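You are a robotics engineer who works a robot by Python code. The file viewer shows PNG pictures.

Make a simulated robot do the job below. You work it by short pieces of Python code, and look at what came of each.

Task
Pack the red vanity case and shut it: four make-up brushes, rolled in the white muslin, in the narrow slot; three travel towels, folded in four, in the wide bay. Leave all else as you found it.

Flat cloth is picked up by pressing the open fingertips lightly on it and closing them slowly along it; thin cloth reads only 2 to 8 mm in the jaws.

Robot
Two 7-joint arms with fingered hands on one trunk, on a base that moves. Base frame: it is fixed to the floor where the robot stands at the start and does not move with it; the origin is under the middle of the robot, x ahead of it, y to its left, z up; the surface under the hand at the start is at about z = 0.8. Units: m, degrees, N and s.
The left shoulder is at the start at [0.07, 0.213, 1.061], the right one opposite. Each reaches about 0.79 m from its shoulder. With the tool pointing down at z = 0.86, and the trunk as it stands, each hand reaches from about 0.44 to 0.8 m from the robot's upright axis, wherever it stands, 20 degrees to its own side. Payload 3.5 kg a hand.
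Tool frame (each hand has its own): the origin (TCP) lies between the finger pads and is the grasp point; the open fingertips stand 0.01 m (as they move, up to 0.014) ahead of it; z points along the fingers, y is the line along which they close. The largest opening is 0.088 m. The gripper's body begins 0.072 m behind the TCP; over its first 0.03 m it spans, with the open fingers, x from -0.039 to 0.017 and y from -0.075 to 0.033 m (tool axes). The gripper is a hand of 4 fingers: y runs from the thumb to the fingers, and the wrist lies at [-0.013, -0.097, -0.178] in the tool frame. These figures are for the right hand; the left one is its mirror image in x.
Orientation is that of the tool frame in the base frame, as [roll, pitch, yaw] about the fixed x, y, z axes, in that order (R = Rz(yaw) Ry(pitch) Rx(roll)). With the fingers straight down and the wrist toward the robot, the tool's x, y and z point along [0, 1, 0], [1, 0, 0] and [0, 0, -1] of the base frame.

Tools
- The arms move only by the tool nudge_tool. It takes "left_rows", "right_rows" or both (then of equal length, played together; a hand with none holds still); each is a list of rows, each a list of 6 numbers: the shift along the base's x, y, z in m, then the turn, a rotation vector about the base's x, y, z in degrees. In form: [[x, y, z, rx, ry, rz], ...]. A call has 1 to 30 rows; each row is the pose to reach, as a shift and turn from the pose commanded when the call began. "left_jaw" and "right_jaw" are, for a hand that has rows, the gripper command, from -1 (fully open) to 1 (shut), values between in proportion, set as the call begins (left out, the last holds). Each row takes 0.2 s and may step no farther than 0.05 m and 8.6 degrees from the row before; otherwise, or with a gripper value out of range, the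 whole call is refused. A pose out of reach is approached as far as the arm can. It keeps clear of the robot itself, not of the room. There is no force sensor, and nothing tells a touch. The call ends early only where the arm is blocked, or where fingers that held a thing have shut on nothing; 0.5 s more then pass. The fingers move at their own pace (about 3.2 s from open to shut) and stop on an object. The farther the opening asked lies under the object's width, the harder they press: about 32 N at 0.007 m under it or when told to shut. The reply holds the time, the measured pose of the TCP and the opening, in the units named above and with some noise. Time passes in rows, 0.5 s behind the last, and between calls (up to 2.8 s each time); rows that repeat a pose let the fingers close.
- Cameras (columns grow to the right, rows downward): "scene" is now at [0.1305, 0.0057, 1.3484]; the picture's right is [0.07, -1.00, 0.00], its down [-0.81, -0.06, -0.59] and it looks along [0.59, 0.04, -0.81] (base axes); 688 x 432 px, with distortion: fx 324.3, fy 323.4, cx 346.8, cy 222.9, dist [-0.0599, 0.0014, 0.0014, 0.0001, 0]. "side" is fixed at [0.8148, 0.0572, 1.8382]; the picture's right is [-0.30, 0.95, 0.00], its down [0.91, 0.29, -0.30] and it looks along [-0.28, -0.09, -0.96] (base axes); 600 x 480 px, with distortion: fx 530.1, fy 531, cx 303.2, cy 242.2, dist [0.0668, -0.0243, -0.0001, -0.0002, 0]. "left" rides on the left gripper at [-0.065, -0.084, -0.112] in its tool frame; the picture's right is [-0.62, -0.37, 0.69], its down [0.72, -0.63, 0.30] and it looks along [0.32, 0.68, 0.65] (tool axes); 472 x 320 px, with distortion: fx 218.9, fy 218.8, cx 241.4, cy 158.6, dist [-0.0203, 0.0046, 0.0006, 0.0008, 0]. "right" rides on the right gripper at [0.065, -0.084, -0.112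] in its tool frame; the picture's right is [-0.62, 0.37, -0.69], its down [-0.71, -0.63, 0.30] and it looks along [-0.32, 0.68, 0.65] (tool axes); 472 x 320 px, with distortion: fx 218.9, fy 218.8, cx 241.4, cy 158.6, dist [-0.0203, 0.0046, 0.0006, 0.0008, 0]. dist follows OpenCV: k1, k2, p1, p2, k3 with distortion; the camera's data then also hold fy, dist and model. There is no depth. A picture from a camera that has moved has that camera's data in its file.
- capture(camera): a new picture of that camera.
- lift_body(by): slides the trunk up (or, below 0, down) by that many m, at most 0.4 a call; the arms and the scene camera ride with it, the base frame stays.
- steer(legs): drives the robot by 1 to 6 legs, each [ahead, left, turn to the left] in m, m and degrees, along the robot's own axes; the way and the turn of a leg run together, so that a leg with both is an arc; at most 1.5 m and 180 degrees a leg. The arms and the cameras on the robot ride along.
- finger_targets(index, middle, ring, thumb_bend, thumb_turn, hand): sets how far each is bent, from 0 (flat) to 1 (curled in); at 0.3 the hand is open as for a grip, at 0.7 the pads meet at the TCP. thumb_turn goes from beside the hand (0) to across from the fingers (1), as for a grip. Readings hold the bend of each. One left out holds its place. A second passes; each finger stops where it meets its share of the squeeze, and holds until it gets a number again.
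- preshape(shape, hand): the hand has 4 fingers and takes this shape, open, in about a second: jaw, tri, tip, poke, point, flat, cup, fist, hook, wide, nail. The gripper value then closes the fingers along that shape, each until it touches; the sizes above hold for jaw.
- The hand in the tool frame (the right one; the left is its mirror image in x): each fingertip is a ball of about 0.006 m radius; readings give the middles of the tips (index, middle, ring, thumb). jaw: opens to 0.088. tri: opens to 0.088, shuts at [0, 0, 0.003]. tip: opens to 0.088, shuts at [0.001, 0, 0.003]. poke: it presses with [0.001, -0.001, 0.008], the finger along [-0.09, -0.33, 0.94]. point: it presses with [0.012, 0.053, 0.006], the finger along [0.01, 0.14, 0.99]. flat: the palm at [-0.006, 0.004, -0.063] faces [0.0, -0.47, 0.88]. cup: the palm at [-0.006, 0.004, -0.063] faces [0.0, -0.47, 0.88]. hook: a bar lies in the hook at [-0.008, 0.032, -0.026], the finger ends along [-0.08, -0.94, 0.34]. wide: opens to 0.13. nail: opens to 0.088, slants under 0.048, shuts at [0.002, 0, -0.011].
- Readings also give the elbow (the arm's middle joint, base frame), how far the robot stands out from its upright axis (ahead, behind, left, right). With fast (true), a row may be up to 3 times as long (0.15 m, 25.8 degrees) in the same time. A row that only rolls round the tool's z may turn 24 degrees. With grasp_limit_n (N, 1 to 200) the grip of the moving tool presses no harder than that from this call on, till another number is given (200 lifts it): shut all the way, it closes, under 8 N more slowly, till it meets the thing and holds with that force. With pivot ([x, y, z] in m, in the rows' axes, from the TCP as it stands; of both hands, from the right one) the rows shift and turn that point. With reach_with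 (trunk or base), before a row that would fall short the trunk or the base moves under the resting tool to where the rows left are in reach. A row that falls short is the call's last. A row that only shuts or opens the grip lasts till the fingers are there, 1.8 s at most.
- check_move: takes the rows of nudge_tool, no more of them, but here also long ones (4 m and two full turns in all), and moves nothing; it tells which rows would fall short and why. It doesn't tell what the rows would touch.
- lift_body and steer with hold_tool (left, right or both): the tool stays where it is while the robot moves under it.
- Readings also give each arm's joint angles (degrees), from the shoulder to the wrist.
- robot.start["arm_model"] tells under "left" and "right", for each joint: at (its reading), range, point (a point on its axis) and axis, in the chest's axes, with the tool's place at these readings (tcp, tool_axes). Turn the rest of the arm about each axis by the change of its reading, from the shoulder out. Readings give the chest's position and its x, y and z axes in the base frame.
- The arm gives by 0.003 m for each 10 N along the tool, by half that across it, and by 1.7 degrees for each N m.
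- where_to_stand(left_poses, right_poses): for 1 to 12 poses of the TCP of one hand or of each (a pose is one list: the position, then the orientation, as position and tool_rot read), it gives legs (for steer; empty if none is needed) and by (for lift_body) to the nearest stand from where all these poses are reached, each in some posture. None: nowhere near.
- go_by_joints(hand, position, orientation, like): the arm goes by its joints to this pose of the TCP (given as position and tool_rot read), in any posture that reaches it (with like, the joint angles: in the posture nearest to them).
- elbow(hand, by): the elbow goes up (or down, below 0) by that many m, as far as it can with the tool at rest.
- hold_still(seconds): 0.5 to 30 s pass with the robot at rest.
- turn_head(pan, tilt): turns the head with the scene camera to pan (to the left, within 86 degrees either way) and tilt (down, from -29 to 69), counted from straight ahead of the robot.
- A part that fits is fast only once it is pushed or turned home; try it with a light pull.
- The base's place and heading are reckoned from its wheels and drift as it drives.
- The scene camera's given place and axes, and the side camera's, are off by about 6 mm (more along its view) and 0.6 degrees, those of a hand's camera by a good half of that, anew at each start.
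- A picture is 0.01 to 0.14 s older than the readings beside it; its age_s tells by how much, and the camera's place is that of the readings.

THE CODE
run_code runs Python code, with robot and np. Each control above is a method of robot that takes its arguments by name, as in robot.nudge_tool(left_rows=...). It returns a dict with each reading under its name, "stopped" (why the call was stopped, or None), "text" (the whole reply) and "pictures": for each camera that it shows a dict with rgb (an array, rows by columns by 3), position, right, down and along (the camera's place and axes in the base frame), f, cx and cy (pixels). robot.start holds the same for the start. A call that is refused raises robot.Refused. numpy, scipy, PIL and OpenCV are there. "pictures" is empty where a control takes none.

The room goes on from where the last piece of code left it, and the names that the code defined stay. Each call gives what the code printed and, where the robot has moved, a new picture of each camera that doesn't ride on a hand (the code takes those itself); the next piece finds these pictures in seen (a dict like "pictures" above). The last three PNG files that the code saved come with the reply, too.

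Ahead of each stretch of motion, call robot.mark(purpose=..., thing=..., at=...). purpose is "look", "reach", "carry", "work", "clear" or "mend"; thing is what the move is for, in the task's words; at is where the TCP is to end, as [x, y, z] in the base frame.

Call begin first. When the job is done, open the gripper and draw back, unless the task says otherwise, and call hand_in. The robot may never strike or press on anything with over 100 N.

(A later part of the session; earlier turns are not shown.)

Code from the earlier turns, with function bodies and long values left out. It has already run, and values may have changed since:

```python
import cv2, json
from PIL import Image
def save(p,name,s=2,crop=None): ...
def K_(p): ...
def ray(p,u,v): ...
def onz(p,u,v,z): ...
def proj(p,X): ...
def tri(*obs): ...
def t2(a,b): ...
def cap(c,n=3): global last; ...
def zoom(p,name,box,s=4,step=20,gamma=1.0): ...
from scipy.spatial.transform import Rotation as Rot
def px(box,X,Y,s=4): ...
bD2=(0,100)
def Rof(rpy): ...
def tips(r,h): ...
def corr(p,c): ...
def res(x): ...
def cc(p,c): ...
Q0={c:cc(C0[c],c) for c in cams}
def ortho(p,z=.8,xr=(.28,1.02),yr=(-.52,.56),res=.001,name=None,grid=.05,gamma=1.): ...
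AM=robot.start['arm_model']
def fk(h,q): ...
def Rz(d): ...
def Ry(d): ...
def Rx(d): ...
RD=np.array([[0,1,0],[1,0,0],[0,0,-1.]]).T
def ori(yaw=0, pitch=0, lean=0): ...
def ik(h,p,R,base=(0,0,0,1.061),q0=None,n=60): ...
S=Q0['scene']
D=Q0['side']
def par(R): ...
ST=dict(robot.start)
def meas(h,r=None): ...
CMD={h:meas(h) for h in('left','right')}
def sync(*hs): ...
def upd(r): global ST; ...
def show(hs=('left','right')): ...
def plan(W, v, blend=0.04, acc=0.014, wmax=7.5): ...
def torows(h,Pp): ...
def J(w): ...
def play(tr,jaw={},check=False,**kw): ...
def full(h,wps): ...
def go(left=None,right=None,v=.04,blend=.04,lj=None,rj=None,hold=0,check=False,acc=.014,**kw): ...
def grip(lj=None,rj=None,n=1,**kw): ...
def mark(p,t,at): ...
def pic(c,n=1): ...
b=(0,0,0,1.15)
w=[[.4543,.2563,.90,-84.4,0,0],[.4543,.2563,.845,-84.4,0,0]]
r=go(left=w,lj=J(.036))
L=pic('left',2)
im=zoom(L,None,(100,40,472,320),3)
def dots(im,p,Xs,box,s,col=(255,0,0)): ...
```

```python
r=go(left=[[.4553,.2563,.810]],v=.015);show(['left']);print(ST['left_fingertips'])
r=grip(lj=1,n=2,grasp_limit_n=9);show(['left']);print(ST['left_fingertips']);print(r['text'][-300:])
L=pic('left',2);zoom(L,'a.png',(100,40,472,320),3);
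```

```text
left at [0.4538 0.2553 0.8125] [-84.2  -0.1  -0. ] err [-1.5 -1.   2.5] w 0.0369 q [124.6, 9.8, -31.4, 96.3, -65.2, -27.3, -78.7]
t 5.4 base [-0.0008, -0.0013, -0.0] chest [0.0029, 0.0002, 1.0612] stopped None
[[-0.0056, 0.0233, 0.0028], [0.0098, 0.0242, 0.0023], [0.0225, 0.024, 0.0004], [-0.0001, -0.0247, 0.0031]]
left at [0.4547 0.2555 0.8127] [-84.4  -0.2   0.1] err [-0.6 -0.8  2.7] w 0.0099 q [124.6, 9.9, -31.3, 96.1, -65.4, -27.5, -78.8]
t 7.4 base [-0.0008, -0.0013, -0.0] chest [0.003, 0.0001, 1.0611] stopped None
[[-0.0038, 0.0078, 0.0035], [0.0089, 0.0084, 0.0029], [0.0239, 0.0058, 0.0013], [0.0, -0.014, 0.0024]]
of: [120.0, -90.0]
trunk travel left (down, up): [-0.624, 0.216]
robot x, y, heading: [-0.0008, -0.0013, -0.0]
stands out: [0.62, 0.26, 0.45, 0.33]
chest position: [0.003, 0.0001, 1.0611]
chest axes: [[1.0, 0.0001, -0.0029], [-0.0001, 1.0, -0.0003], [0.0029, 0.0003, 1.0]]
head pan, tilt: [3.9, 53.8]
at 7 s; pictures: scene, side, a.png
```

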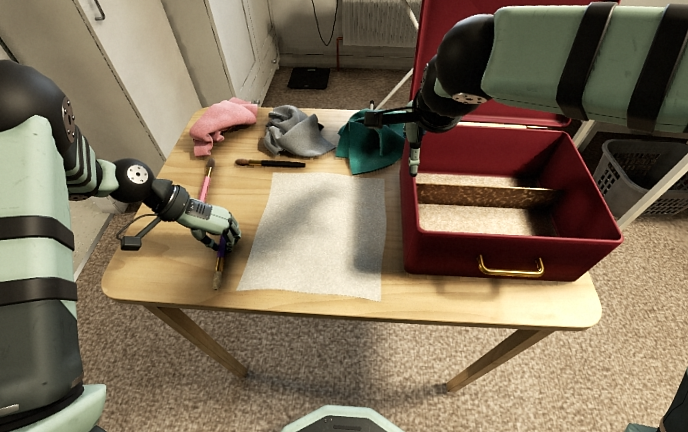

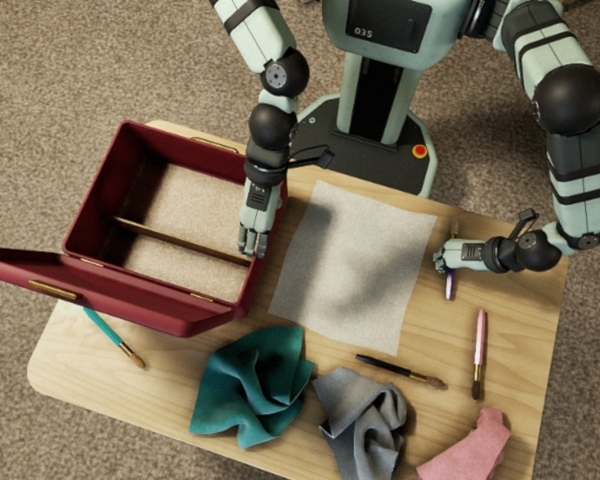

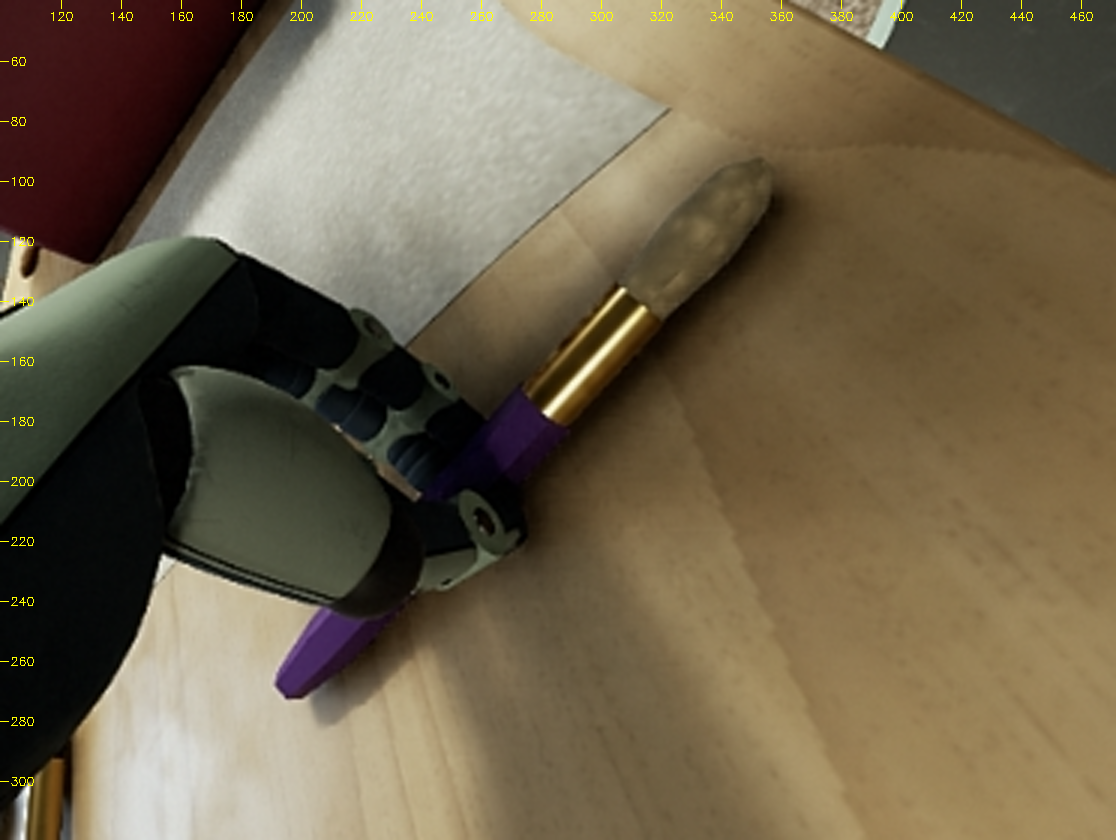

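```python
mark('carry','purple make-up brush',[.589,.08,.814])
r=go(left=[[.4553,.2563,.865],[.56,.11,.875,-20,0,0],[.589,.08,.835,0,0,0]],v=[.015,.04,.03],blend=.03);show(['left']);print(ST['left_fingertips'])
L=pic('left',2);Dd=pic('side',2)
zoom(L,'a.png',(100,40,472,320),3);ortho(Dd,.832,(.45,.75),(-.1,.3),.0004,'b.png');
```

```text
!! time_s: 11.0
left_position: [0.5737, 0.0933, 0.8552]
left_tool_rot: [179.9, 0.0, 80.3]
left_gripper_width: 0.0
left_shape: jaw
left_bend: [0.7, 0.71, 0.71, 0.7, 1.0]
left_fingertips: [[-0.0047, 0.0033, 0.0044], [0.0085, 0.0015, 0.0034], [0.0225, 0.0016, -0.0003], [0.0002, -0.0045, 0.0018]]
left_joint angles: [138.2, -12.3, 5.7, 101.5, -2.5, 1.8, 5.3]
left_elbow: [0.2831, 0.147, 1.256]
right_position: [0.5532, -0.0826, 0.9813]
right_tool_rot: [-179.6, -0.2, 90.3]
right_gripper_width: 0.0876
right_shape: jaw
right_bend: [0.3, 0.3, 0.3, 0.3, 0.97]
right_fingertips: [[0.0049, 0.049, 0.0016], [-0.0088, 0.0497, 0.0028], [-0.0229, 0.05, 0.0], [0.0001, -0.0503, 0.0013]]
right_joint angles: [141.6, 13.4, 48.8, 99.1, 50.5, -8.7, -6.7]
right_elbow: [0.267, -0.2601, 1.2782]
left joints allow a turn about the tool's z of: [100.0, -10.0]
trunk travel left (down, up): [-0.624, 0.216]
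robot x, y, heading: [-0.0008, -0.0013, -0.0]
stands out: [0.62, 0.26, 0.28, 0.33]
chest position: [0.0035, -0.0002, 1.0606]
chest axes: [[1.0, 0.0, -0.0032], [0.0, 1.0, 0.0002], [0.0032, -0.0002, 1.0]]
head pan, tilt: [3.9, 53.8]
stopped in row 16 (left hand): the held thing left the tool; the commanded pose is now the measured one
Traceback (most recent call last):
  File "code10", line 3, in <module>
    r=go(left=[[.4553,.2563,.865],[.56,.11,.875,-20,0,0],[.589,.08,.835,0,0,0]],v=[.015,.04,.03],blend=.03);show(['left']);print(ST['left_fingertips'])
  File "code7", line 68, in go
    return play({h:T[:,6*i:6*i+6] for i,h in enumerate(d)},{'left':lj,'right':rj},check,**kw)
  File "code7", line 57, in play
    print('!!',r['text']);sync(*tr);raise RuntimeError('stopped')
                                    ^^^^^^^^^^^^^^^^^^^^^^^^^^^^^
RuntimeError: stopped
at 11 s; pictures: scene, side
```

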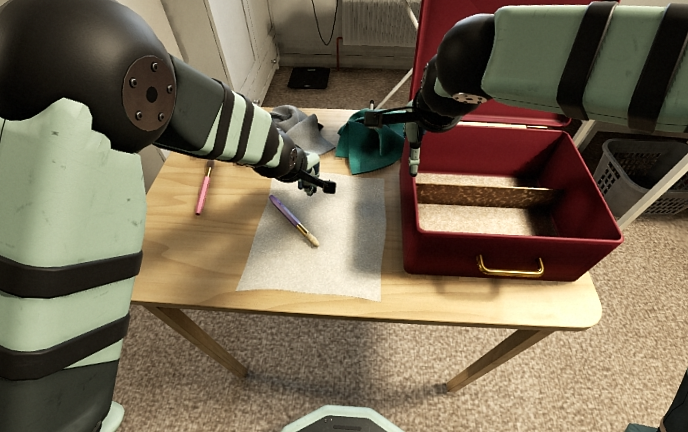

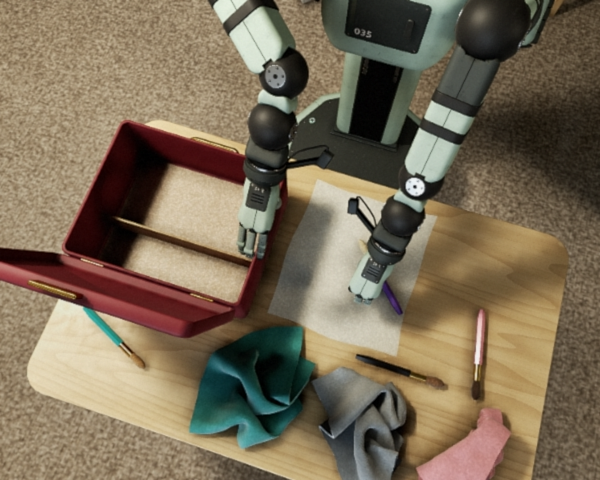

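```python
S=pic('scene',2);L=pic('left',2)
ortho(S,.809,(.35,.75),(-.1,.4),.0005,'a.png');zoom(L,'b.png',(0,0,472,320),2.5);
```

```text
at 11 s; pictures: a.png, b.png
```

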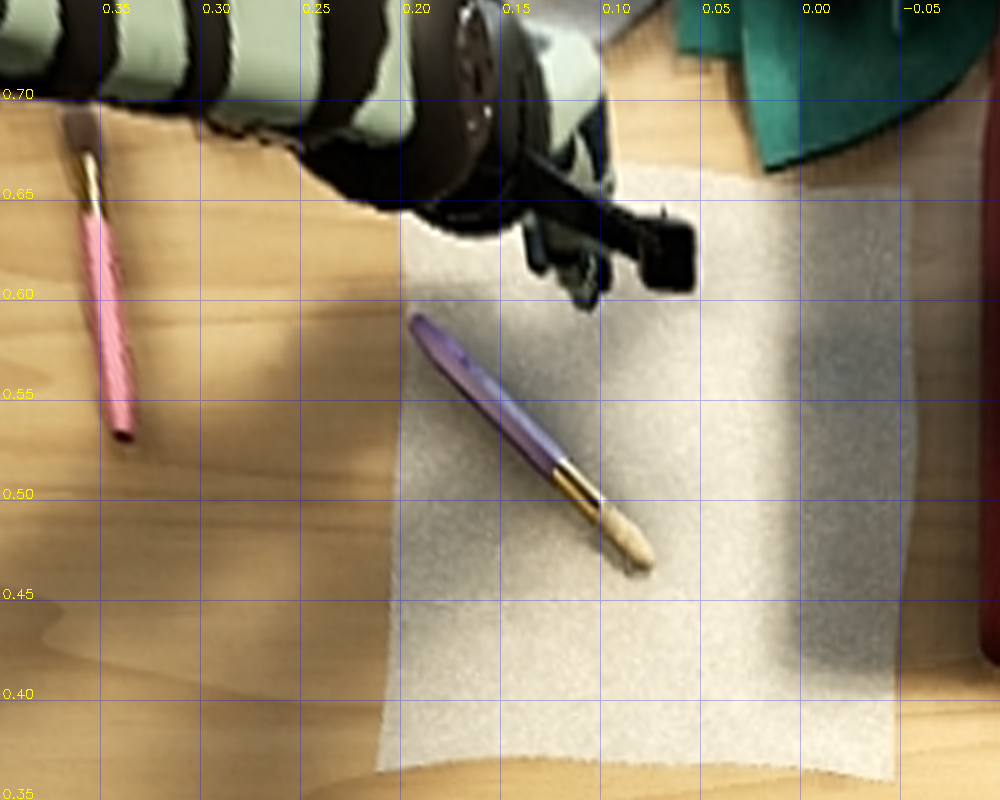

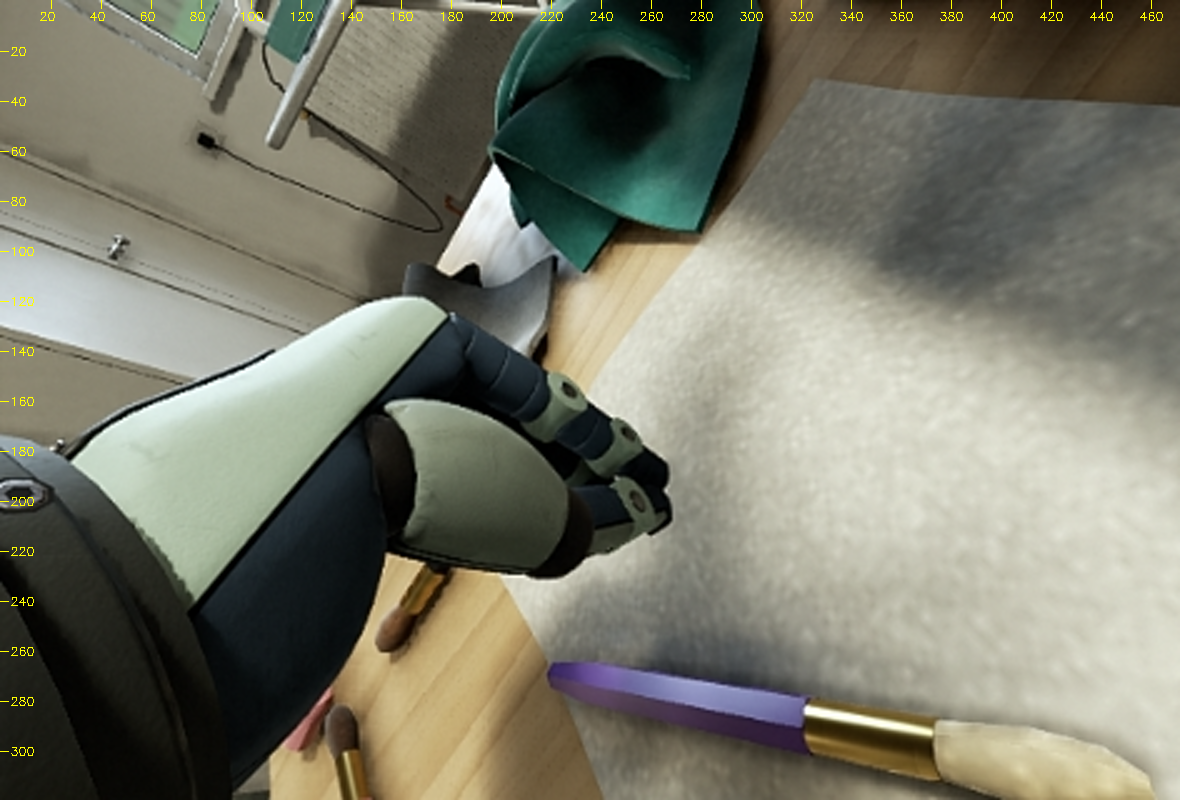

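```python
mark('mend','purple make-up brush',[.534,.137,.807])
r=upd(robot.preshape(shape='nail',hand='left'));print(ST['left_fingertips'],ST['left_gripper_width'])
r=go(left=[[.534,.137,.835,-46.7,0,0]],lj=J(.026),hold=1);show(['left']);print(ST['left_fingertips'])
L=pic('left',2);im=zoom(L,None,(100,40,472,320),3)
dots(im,L,[[.592,.192,.81],[.515,.121,.81],[.534,.137,.81]],(100,40),3);dots(im,L,tips(ST,'left'),(100,40),3,(0,255,0))
Image.fromarray(im).save('a.png')
```

```text
[[-0.0011, 0.0467, 0.0029], [0.0079, -0.0049, -0.0388], [0.0216, -0.0089, -0.0436], [-0.0001, -0.0471, 0.0023]] 0.0785
left at [0.5345 0.1379 0.8345] [-46.7  -0.2   0.2] err [ 0.5  0.9 -0.5] w 0.026 q [134.0, 1.9, -6.0, 103.5, -31.2, -4.0, -42.0]
t 14.4 base [-0.0008, -0.0013, -0.0] chest [0.0037, 0.0002, 1.0606] stopped None
[[-0.0022, 0.0189, -0.0103], [0.0068, -0.003, -0.0386], [0.0205, -0.0063, -0.0471], [-0.0009, -0.0196, -0.0119]]
at 14 s; pictures: scene, side, a.png
```

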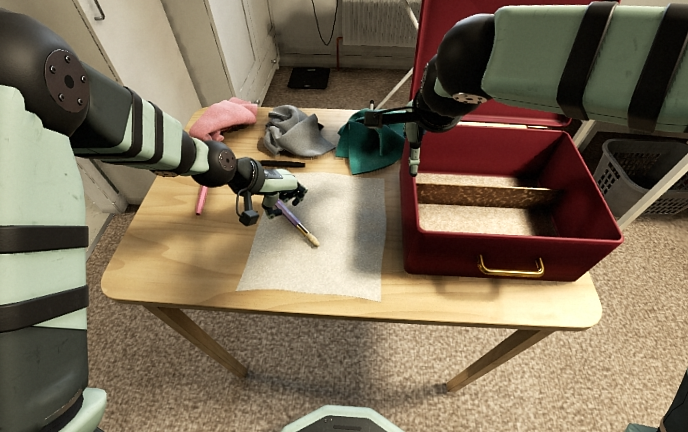

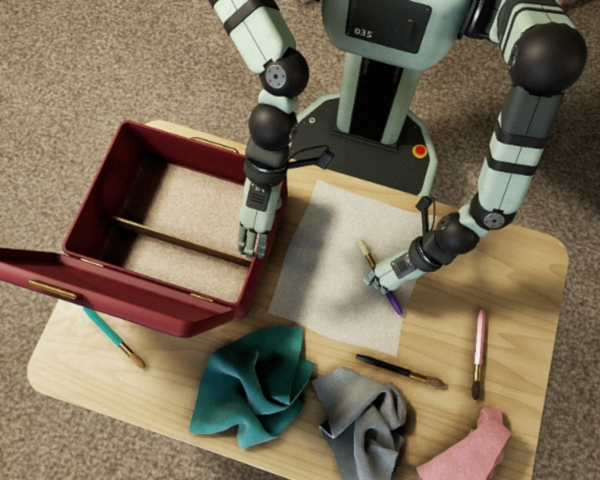

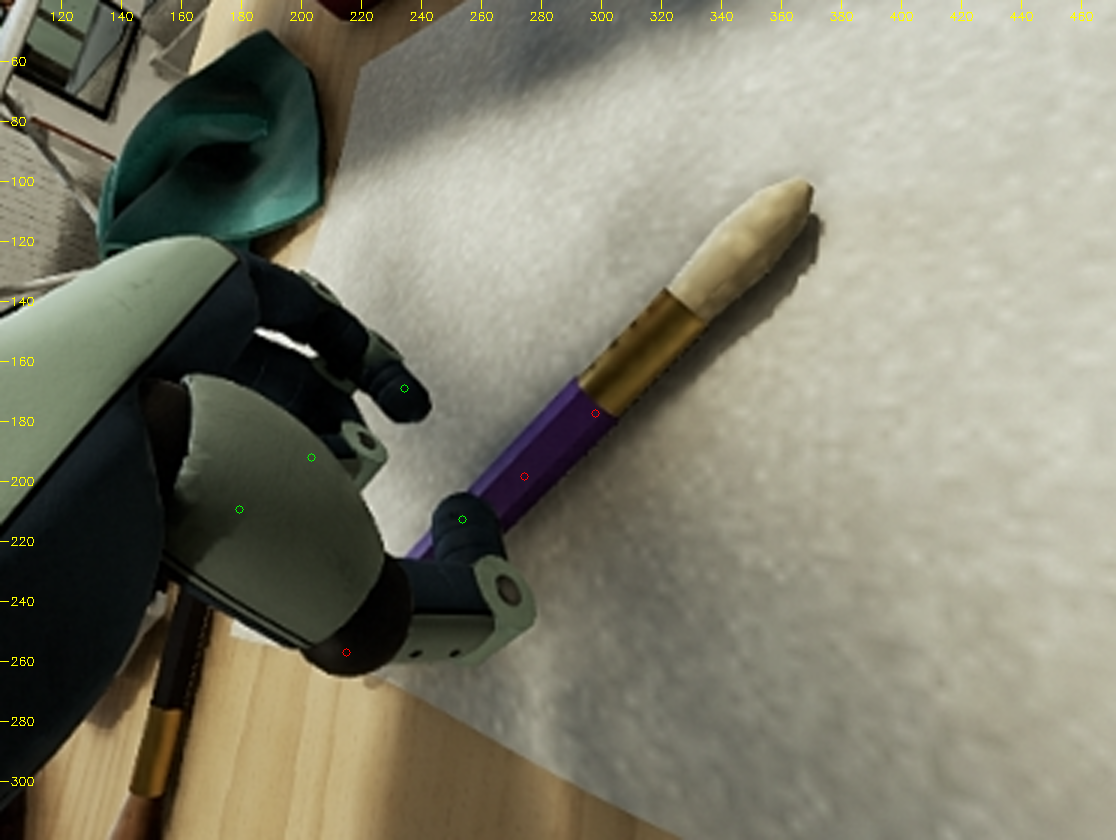

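```python
r=go(left=[[.5335,.137,.7995]],v=.012);show(['left']);print(ST['left_fingertips'])
r=grip(lj=1,n=2,grasp_limit_n=5);show(['left']);print(ST['left_fingertips'])
L1=pic('left',1)
r=go(left=[[.5335,.137,.815]],v=.008);show(['left']);print(ST['left_fingertips'])
L=pic('left',2)
Image.fromarray(np.r_[zoom(L1,None,(130,60,430,280),3),zoom(L,None,(130,60,430,280),3)]).save('a.png')
```

```text
left at [0.5338 0.1371 0.7992] [-46.6  -0.2   0.1] err [ 0.3  0.1 -0.3] w 0.0257 q [128.5, 2.2, -5.6, 102.1, -31.1, -0.2, -43.8]
t 15.6 base [-0.0008, -0.0013, -0.0] chest [0.0039, 0.0003, 1.0606] stopped None
[[-0.0022, 0.0189, -0.0103], [0.0068, -0.003, -0.0386], [0.0205, -0.0058, -0.0461], [-0.0009, -0.0196, -0.0119]]
left at [0.5337 0.137  0.7996] [-46.7  -0.2   0.1] err [0.2 0.  0.1] w 0.0096 q [128.5, 2.2, -5.6, 102.2, -31.1, -0.2, -43.8]
t 17.3 base [-0.0008, -0.0013, -0.0] chest [0.0037, 0.0002, 1.0606] stopped None
[[-0.0039, 0.0088, -0.0107], [0.0069, -0.003, -0.046], [0.021, -0.0056, -0.051], [-0.0019, -0.014, -0.0121]]
left at [0.5336 0.138  0.8148] [-46.7  -0.1   0.1] err [ 0.1  1.  -0.2] w 0.0091 q [130.9, 2.1, -5.8, 102.9, -31.1, -1.8, -43.1]
t 18.3 base [-0.0008, -0.0013, -0.0] chest [0.0037, 0.0002, 1.0606] stopped None
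[[-0.0033, 0.0094, -0.0104], [0.0071, -0.0023, -0.0491], [0.0206, -0.0043, -0.0534], [-0.0018, -0.0134, -0.0117]]
at 18 s; pictures: scene, side, a.png
```

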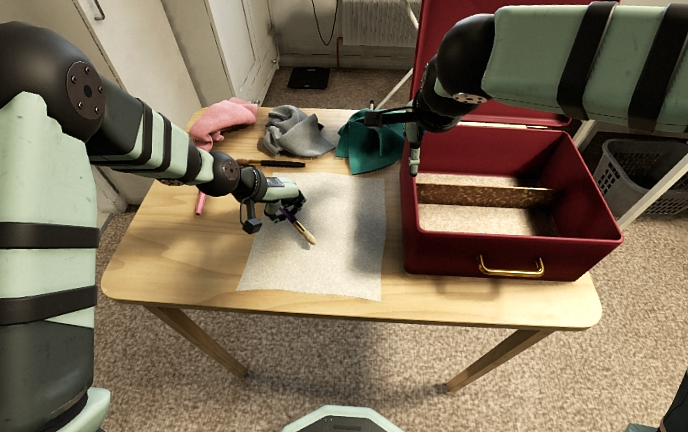

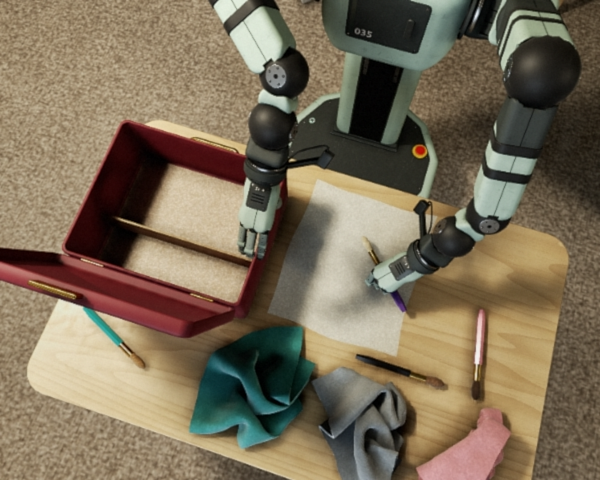

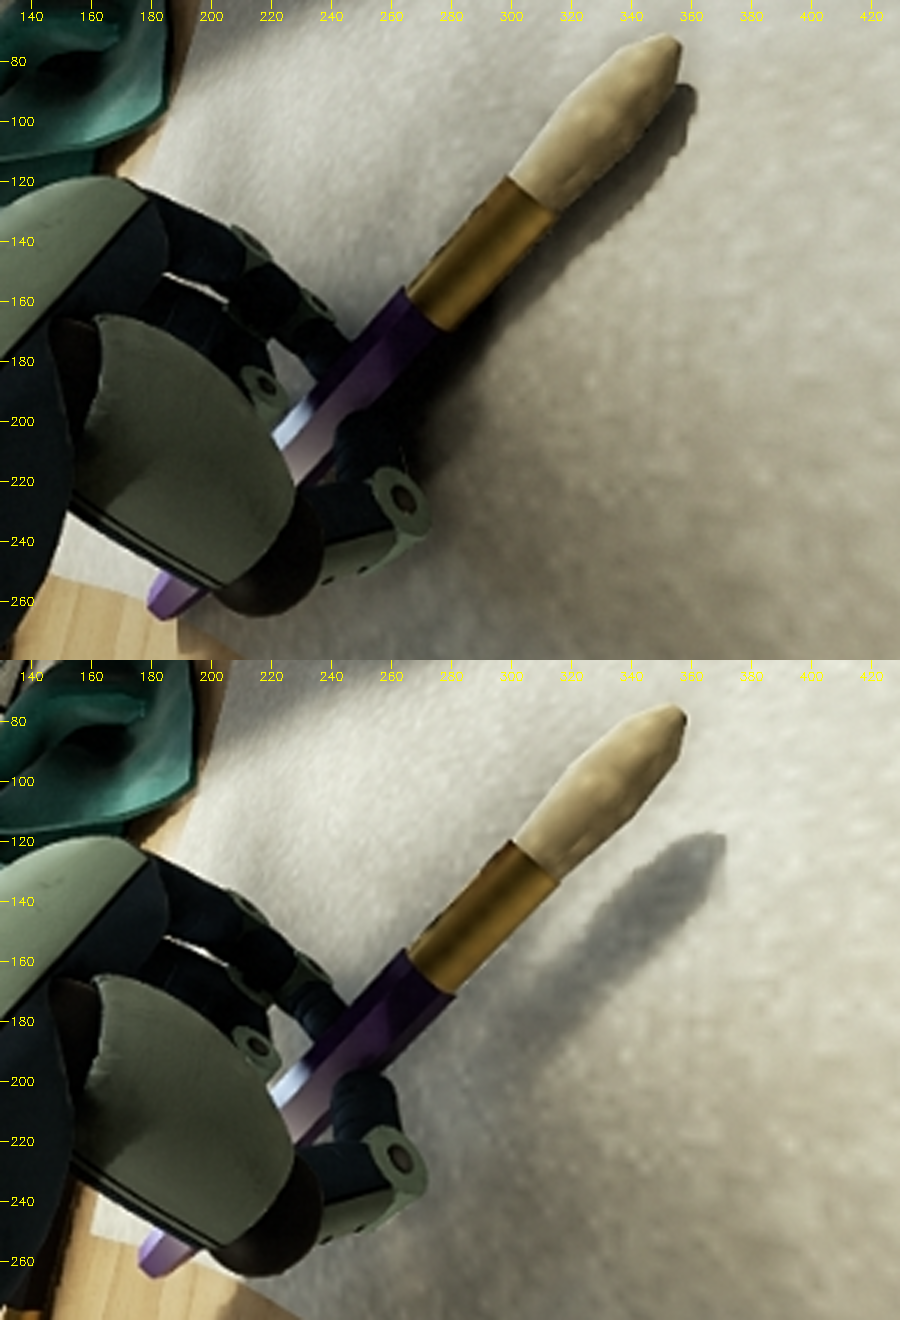

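```python
def intool(h,X): m=meas(h); return (np.array(X)-m[:3])@ori(*m[3:])
a=intool('left',onz(L,356,79,.826));b=intool('left',onz(L,274,164,.826));c=intool('left',onz(L,180,261,.826))
print(a.round(4),b.round(4),c.round(4))
d=c-a;ang=np.degrees(np.arctan2(d[1],d[0]));mid=(a+c)/2;print(ang,mid)
yaw=ang
R=ori(yaw,0,0);print((R@d).round(4))
tgt=np.array([.589,.073,0])-R@mid;tgt[2]=.801;print(tgt)
mark('carry','purple make-up brush',tgt)
r=go(left=[[tgt[0],tgt[1],.818,yaw,0,0],list(tgt)],v=[.03,.008],blend=.012);show(['left'])
mark('clear','purple make-up brush',[tgt[0],tgt[1],.85])
r=grip(lj=J(.024),n=1);show(['left'])
L=pic('left',2);ortho(L,.809,(.45,.72),(-.1,.25),.0004,'a.png');
```

```text
[-0.0908 -0.0061 -0.0114] [-0.0291 -0.0051 -0.0113] [ 0.0787 -0.0033 -0.0111]
0.9233035467511362 [-0.00607472 -0.00471553 -0.01121887]
[-0.      0.1696 -0.0003]
[0.59361703 0.07914992 0.801     ]
left at [0.5934 0.0792 0.8007] [ 1.  -0.1  0.1] err [-0.2  0.1 -0.3] w 0.0091 q [126.2, -11.1, 15.1, 92.5, 16.0, 3.3, 12.6]
t 21.1 base [-0.0008, -0.0013, -0.0] chest [0.0039, -0.0001, 1.0611] stopped None
left at [0.5933 0.0796 0.8002] [ 1.  -0.1  0.1] err [-0.3  0.5 -0.8] w 0.0239 q [126.2, -11.1, 15.0, 92.6, 15.9, 3.4, 12.5]
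t 23.2 base [-0.0008, -0.0013, -0.0] chest [0.0038, -0.0003, 1.0611] stopped None
at 23 s; pictures: scene, side, a.png
```

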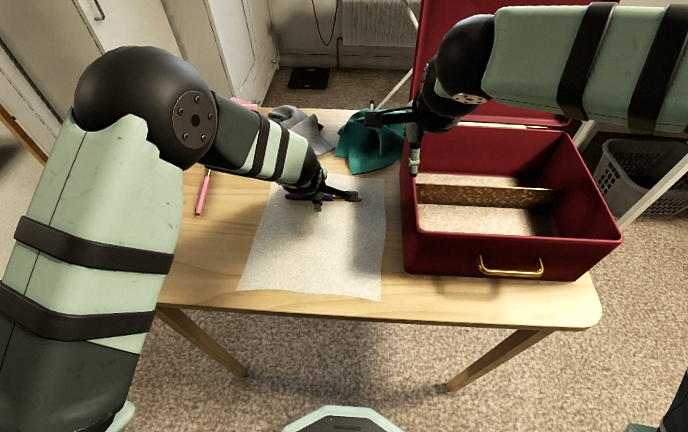

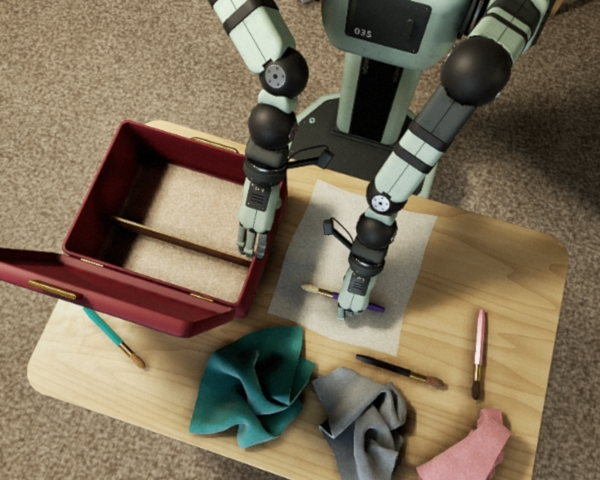

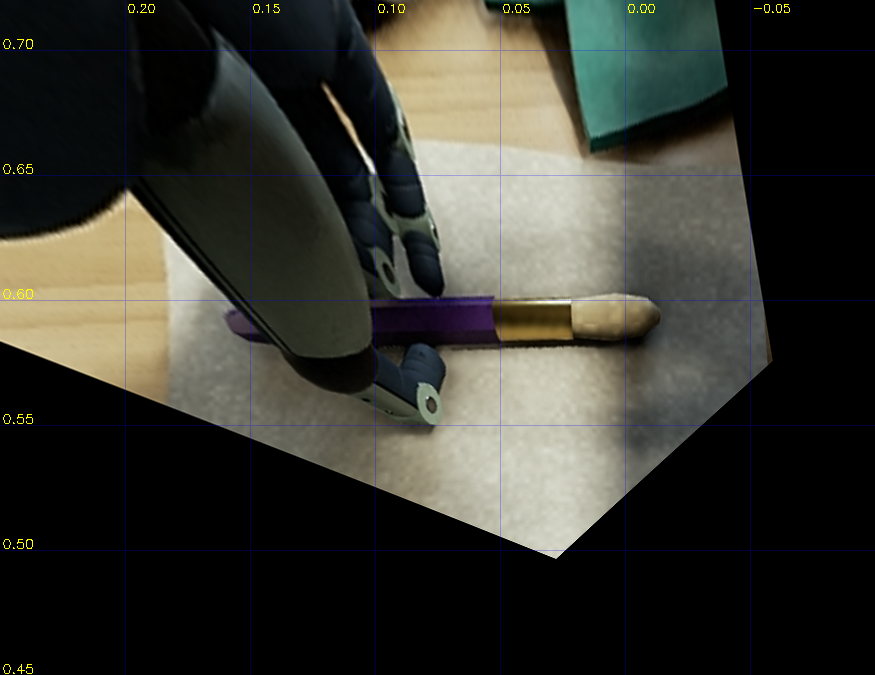

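```python
for ln in (0,8,14):
    w=[[.5936,.079,.85],[.59,.30,.87,-70,0,ln],[.609,.3468,.825,-83.2,0,ln],[.609,.3468,.798]]
    r=go(left=w,check=True)
    if 'every row' in r['text']: break
print(ln)
mark('reach','pink make-up brush',[.609,.3468,.798])
r=go(left=w[:3],v=[.025,.045,.035],blend=.04,lj=J(.026));show(['left'])
L=pic('left',2);im=zoom(L,None,(100,40,472,320),3)
dots(im,L,[[.531,.3375,.81],[.6366,.3501,.81],[.609,.3468,.81]],(100,40),3);dots(im,L,tips(ST,'left'),(100,40),3,(0,255,0))
Image.fromarray(im).save('a.png')
```

```text
17 rows; every row is in reach
left fingertips at the last pose, as now bent (base frame): [[0.609, 0.329, 0.808], [0.616, 0.351, 0.837], [0.629, 0.356, 0.844], [0.606, 0.366, 0.809]]
0
left at [0.6101 0.3498 0.8238] [-83.2  -0.1  -0.1] err [ 1.1  3.  -1.2] w 0.026 q [88.4, 28.8, 35.2, 12.9, -16.9, -88.8, -92.0]
t 26.8 base [-0.0008, -0.0013, -0.0] chest [0.004, 0.0015, 1.0613] stopped None
at 27 s; pictures: scene, side, a.png
```

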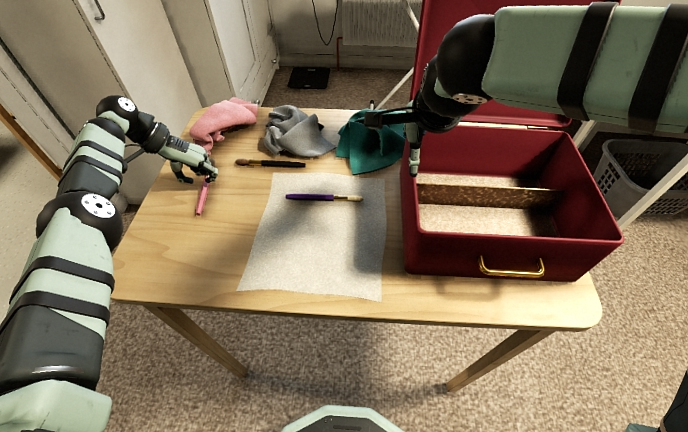

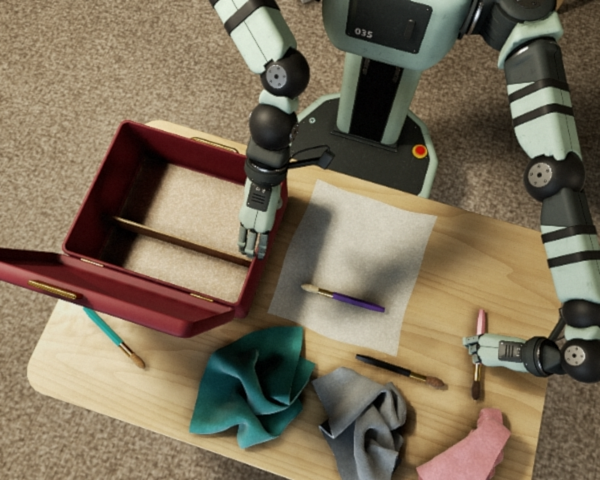

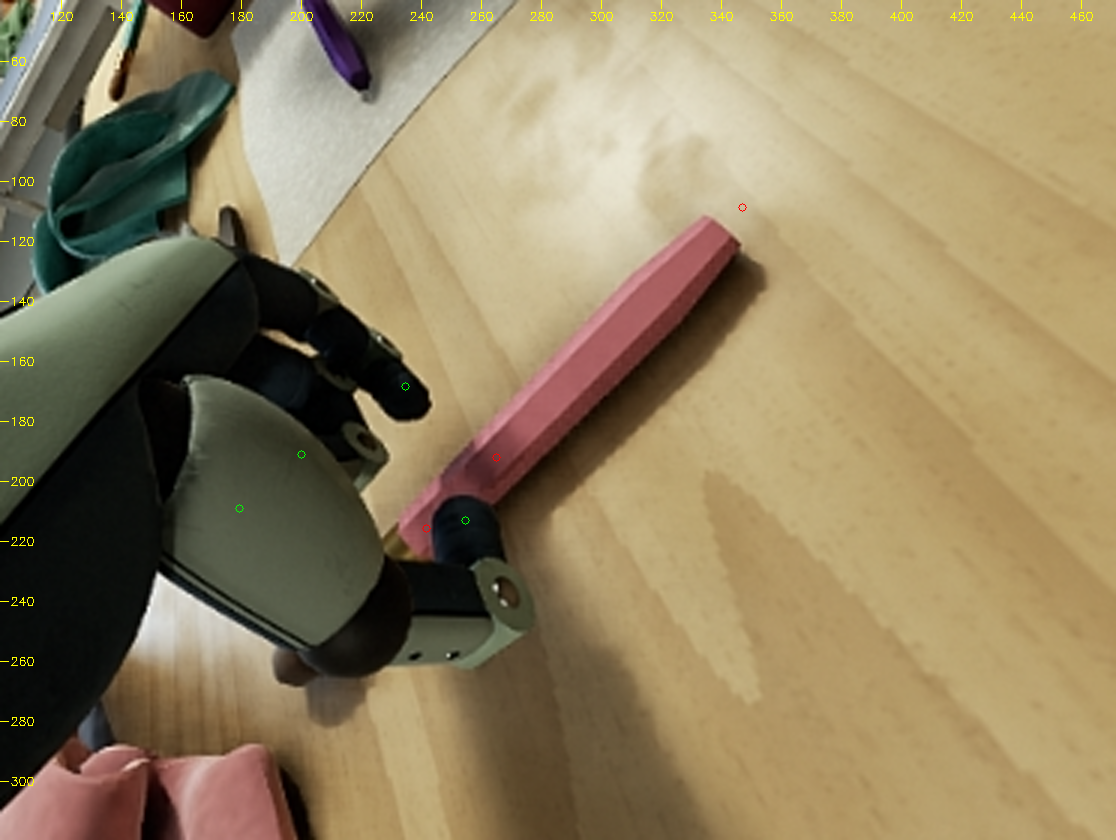

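```python
r=go(left=[[.612,.345,.798]],v=.012);show(['left'])
r=grip(lj=1,n=2,grasp_limit_n=5);show(['left'])
mark('carry','pink make-up brush',[.579,.07,.813])
r=go(left=[[.612,.345,.838],[.579,.10,.842,-5,0,0],[.579,.07,.825,0,0,0]],v=[.009,.035,.02],blend=.02);show(['left']);print(ST['left_fingertips'])
L=pic('left',2);zoom(L,'a.png',(130,40,430,300),3);ortho(L,meas('left')[2]+.011,(.45,.72),(-.1,.25),.0004,'b.png');
```

```text
!! time_s: 28.0
left_position: [0.6119, 0.3477, 0.8049]
left_tool_rot: [179.9, 0.1, 6.8]
left_gripper_width: 0.026
left_shape: nail
left_bend: [0.69, 0.93, 0.95, 0.5, 1.0]
left_fingertips: [[-0.0021, 0.0188, -0.0103], [0.0073, -0.0031, -0.041], [0.0211, -0.006, -0.0468], [-0.0007, -0.0203, -0.0118]]
left_joint angles: [87.8, 26.9, 36.2, 12.7, 0.0, -87.6, -107.6]
left_elbow: [0.34, 0.3312, 1.0249]
left hand out of reach, approached as far as the arm can: row 3 (row 3: the arm is stretched; short by 0.008 m and 0.0 degrees)
right_position: [0.5532, -0.0813, 0.9813]
right_tool_rot: [-179.6, -0.1, 90.3]
right_gripper_width: 0.0876
right_shape: jaw
right_bend: [0.3, 0.3, 0.3, 0.3, 0.97]
right_fingertips: [[0.0049, 0.049, 0.0016], [-0.0088, 0.0497, 0.0028], [-0.0229, 0.05, 0.0], [0.0001, -0.0503, 0.0013]]
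right_joint angles: [141.8, 13.4, 48.9, 99.0, 50.7, -9.1, -6.8]
right_elbow: [0.2651, -0.26, 1.2771]
left joints allow a turn about the tool's z of: [0.0, 0.0]
trunk travel left (down, up): [-0.624, 0.216]
robot x, y, heading: [-0.0008, -0.0013, -0.0]
stands out: [0.66, 0.26, 0.51, 0.33]
chest position: [0.0042, 0.0011, 1.0587]
chest axes: [[1.0, 0.0, -0.0038], [0.0, 1.0, -0.001], [0.0038, 0.001, 1.0]]
head pan, tilt: [3.9, 53.8]
Traceback (most recent call last):
  File "code16", line 2, in <module>
    r=go(left=[[.612,.345,.798]],v=.012);show(['left'])
  File "code7", line 68, in go
    return play({h:T[:,6*i:6*i+6] for i,h in enumerate(d)},{'left':lj,'right':rj},check,**kw)
  File "code7", line 57, in play
    print('!!',r['text']);sync(*tr);raise RuntimeError('stopped')
                                    ^^^^^^^^^^^^^^^^^^^^^^^^^^^^^
RuntimeError: stopped
at 28 s; pictures: scene, side
```

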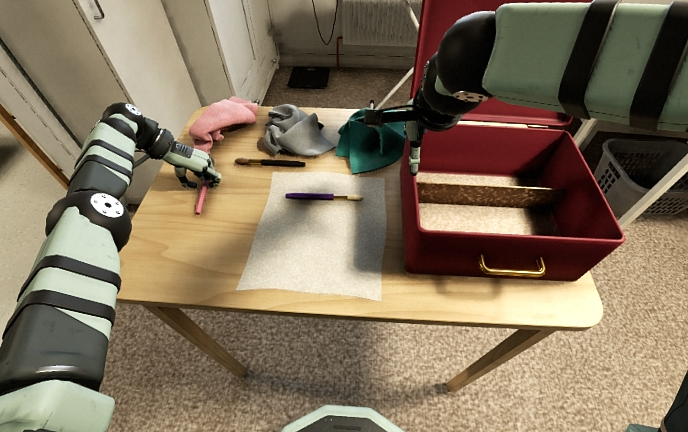

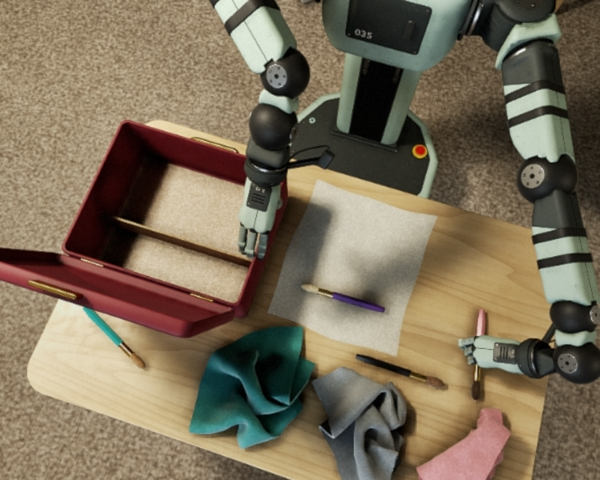

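```python
w=[[.612,.3475,.7975,-83.2,0,7]]
go(left=w,check=True)
r=go(left=w,v=.015);show(['left'])
r=grip(lj=1,n=2,grasp_limit_n=5);show(['left'])
mark('carry','pink make-up brush',[.579,.07,.813])
r=go(left=[[.607,.347,.838],[.579,.10,.842,-5,0,7],[.579,.07,.825,0,0,7]],v=[.009,.035,.02],blend=.02);show(['left']);print(ST['left_fingertips'])
L=pic('left',2);zoom(L,'a.png',(130,40,430,300),3);ortho(L,meas('left')[2]+.011,(.45,.72),(-.1,.25),.0004,'b.png');
```

```text
3 rows; every row is in reach
left fingertips at the last pose, as now bent (base frame): [[0.608, 0.326, 0.807], [0.611, 0.349, 0.838], [0.624, 0.353, 0.847], [0.605, 0.365, 0.809]]
left at [0.6104 0.3463 0.7992] [-83.2  -0.2   6.9] err [-1.6 -1.2  1.7] w 0.0263 q [100.5, 36.0, 30.6, 41.8, -1.6, -67.3, -111.5]
t 29.2 base [-0.0008, -0.0013, -0.0] chest [0.0037, 0.0009, 1.0605] stopped None
left at [0.6097 0.3464 0.7986] [-83.3  -0.3   6.9] err [-2.3 -1.1  1.1] w 0.0133 q [100.5, 36.1, 30.6, 42.0, -1.7, -67.2, -111.6]
t 30.9 base [-0.0008, -0.0013, -0.0] chest [0.0036, 0.001, 1.0604] stopped None
left at [0.5765 0.0672 0.8256] [ 0.2 -0.1  7.1] err [-2.5 -2.8  0.6] w 0.0114 q [118.0, 4.3, 48.1, 90.9, 53.5, 10.4, -6.8]
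t 35.2 base [-0.0008, -0.0013, -0.0] chest [0.0039, -0.0002, 1.0608] stopped None
[[-0.0019, 0.0111, -0.0095], [0.0071, -0.003, -0.046], [0.021, -0.005, -0.051], [-0.0018, -0.0133, -0.0124]]
at 35 s; pictures: scene, side, a.png, b.png
```

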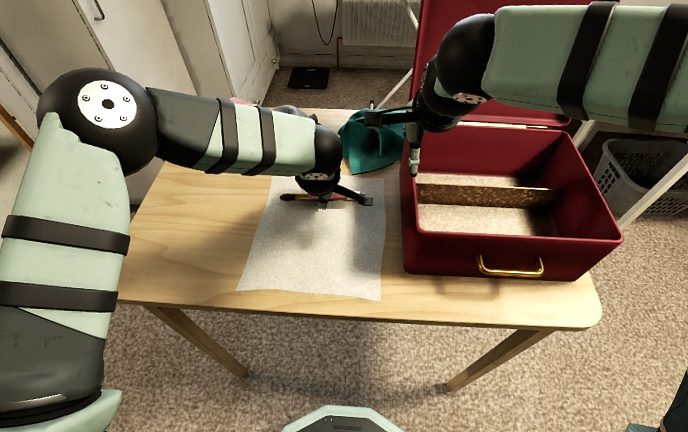

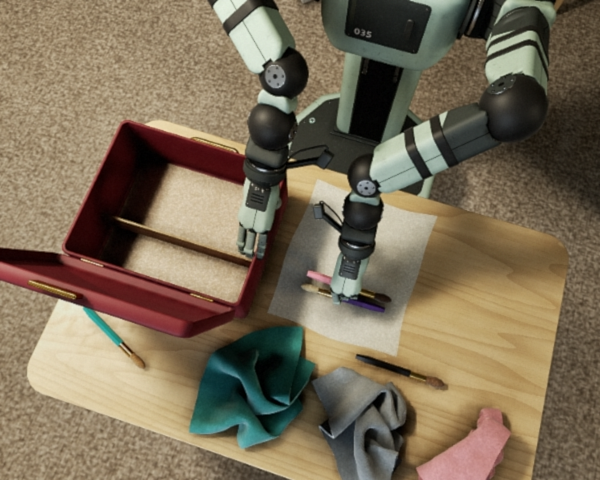

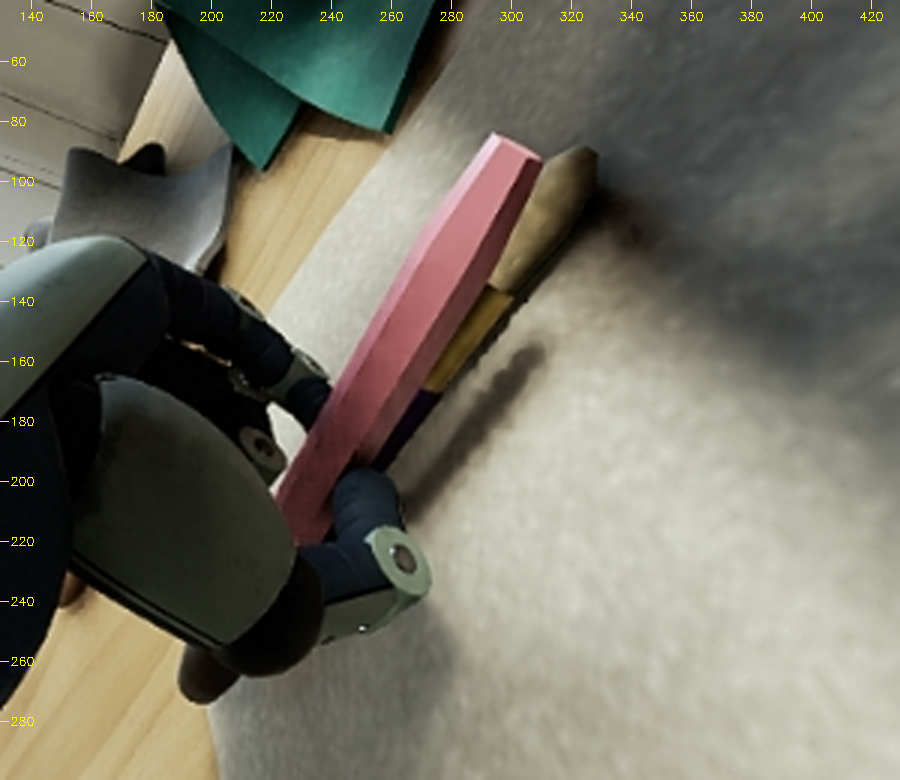

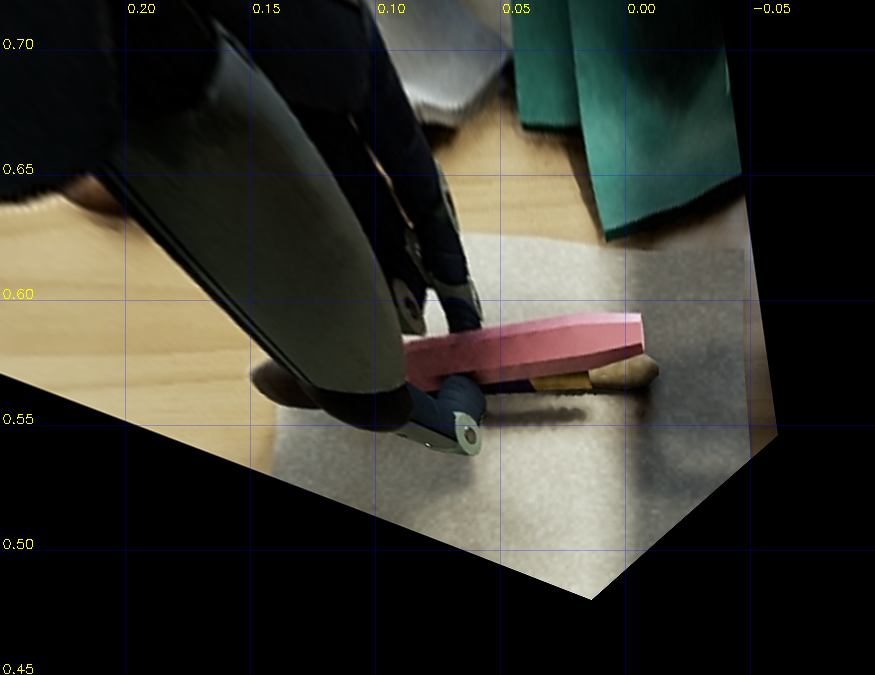

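```python
Dd=pic('side',3);zoom(Dd,'a.png',(285,255,410,330),8,step=10);
```

```text
at 35 s; pictures: a.png
```

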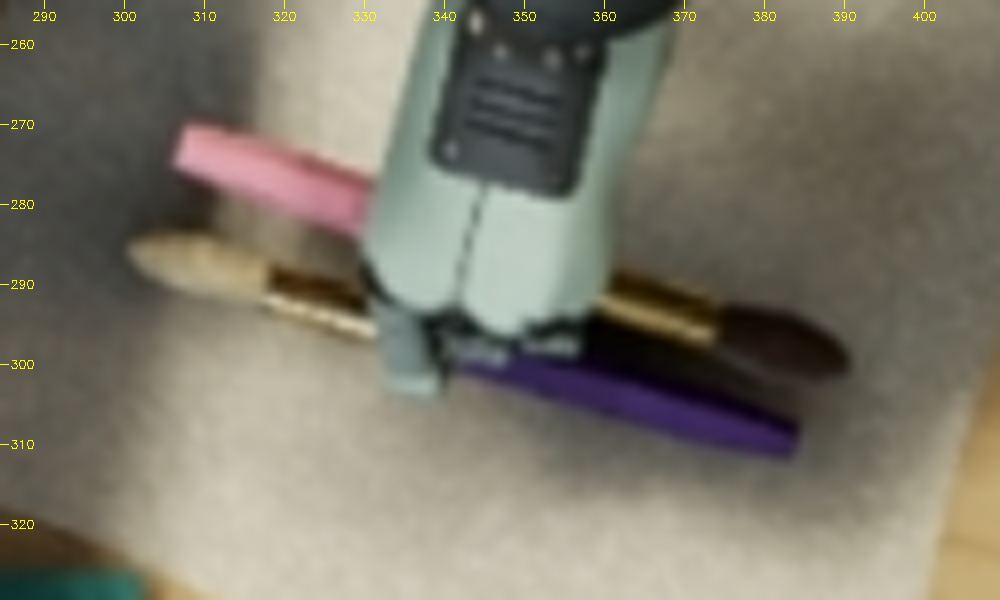

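```python
e=tri((Dd,306.8,272.3),(L,302,88));t=tri((Dd,390.8,300),(L,192,272));print(e,t)
print(onz(Dd,300.5,286,.811).round(4),onz(Dd,384.3,309.7,.811).round(4))
```

```text
(array([ 0.5737, -0.0057,  0.8493]), [0.0017, 0.0017]) (array([0.572 , 0.1643, 0.8268]), [0.0008, 0.0008])
[ 0.5946 -0.01    0.811 ] [0.5898 0.1593 0.811 ]
at 35 s; pictures: none, as the robot has not moved
```

```python
r=go(left=[[.582,.066,.8125,0.5,0,12]],v=.012);show(['left'])
mark('clear','pink make-up brush',[.59,.08,.85])
r=grip(lj=J(.025),n=1);show(['left'])
mark('reach','black make-up brush',[.691,.212,.798])
w=[[.582,.068,.85,0,0,8],[.691,.21,.86,0,0,0],[.691,.212,.825,0,0,0]]
go(left=w+[[.691,.212,.798]],check=True)
r=go(left=w,v=[.025,.04,.03],blend=.03);show(['left'])
L=pic('left',2);ortho(L,.809,(.55,.8),(0,.35),.0004,'a.png');S=pic('scene',2);ortho(S,.81,(.45,.72),(-.1,.25),.0004,'b.png');
```

```text
left at [0.579  0.0636 0.8132] [ 0.4  0.2 12.1] err [-3.  -2.4  0.7] w 0.0114 q [116.0, -1.1, 46.7, 86.3, 56.5, 9.2, -7.0]
t 36.3 base [-0.0008, -0.0013, -0.0] chest [0.004, -0.0003, 1.0608] stopped None
left at [0.5793 0.0633 0.813 ] [ 0.5  0.1 12. ] err [-2.7 -2.7  0.5] w 0.0291 q [116.0, -1.1, 46.7, 86.3, 56.4, 9.3, -7.0]
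t 37.8 base [-0.0008, -0.0013, -0.0] chest [0.0039, -0.0004, 1.0608] stopped None
9 rows; every row is in reach
left fingertips at the last pose, as now bent (base frame): [[0.71, 0.209, 0.809], [0.685, 0.217, 0.838], [0.682, 0.231, 0.845], [0.669, 0.208, 0.81]]
left at [0.6888 0.2102 0.8252] [-0.1  0.2 -0. ] err [-2.2 -1.8  0.2] w 0.0252 q [110.9, 18.5, 38.3, 64.3, 32.0, -6.5, -33.0]
t 40.0 base [-0.0008, -0.0013, -0.0] chest [0.0039, 0.0005, 1.0605] stopped None
at 40 s; pictures: scene, side, a.png, b.png
```

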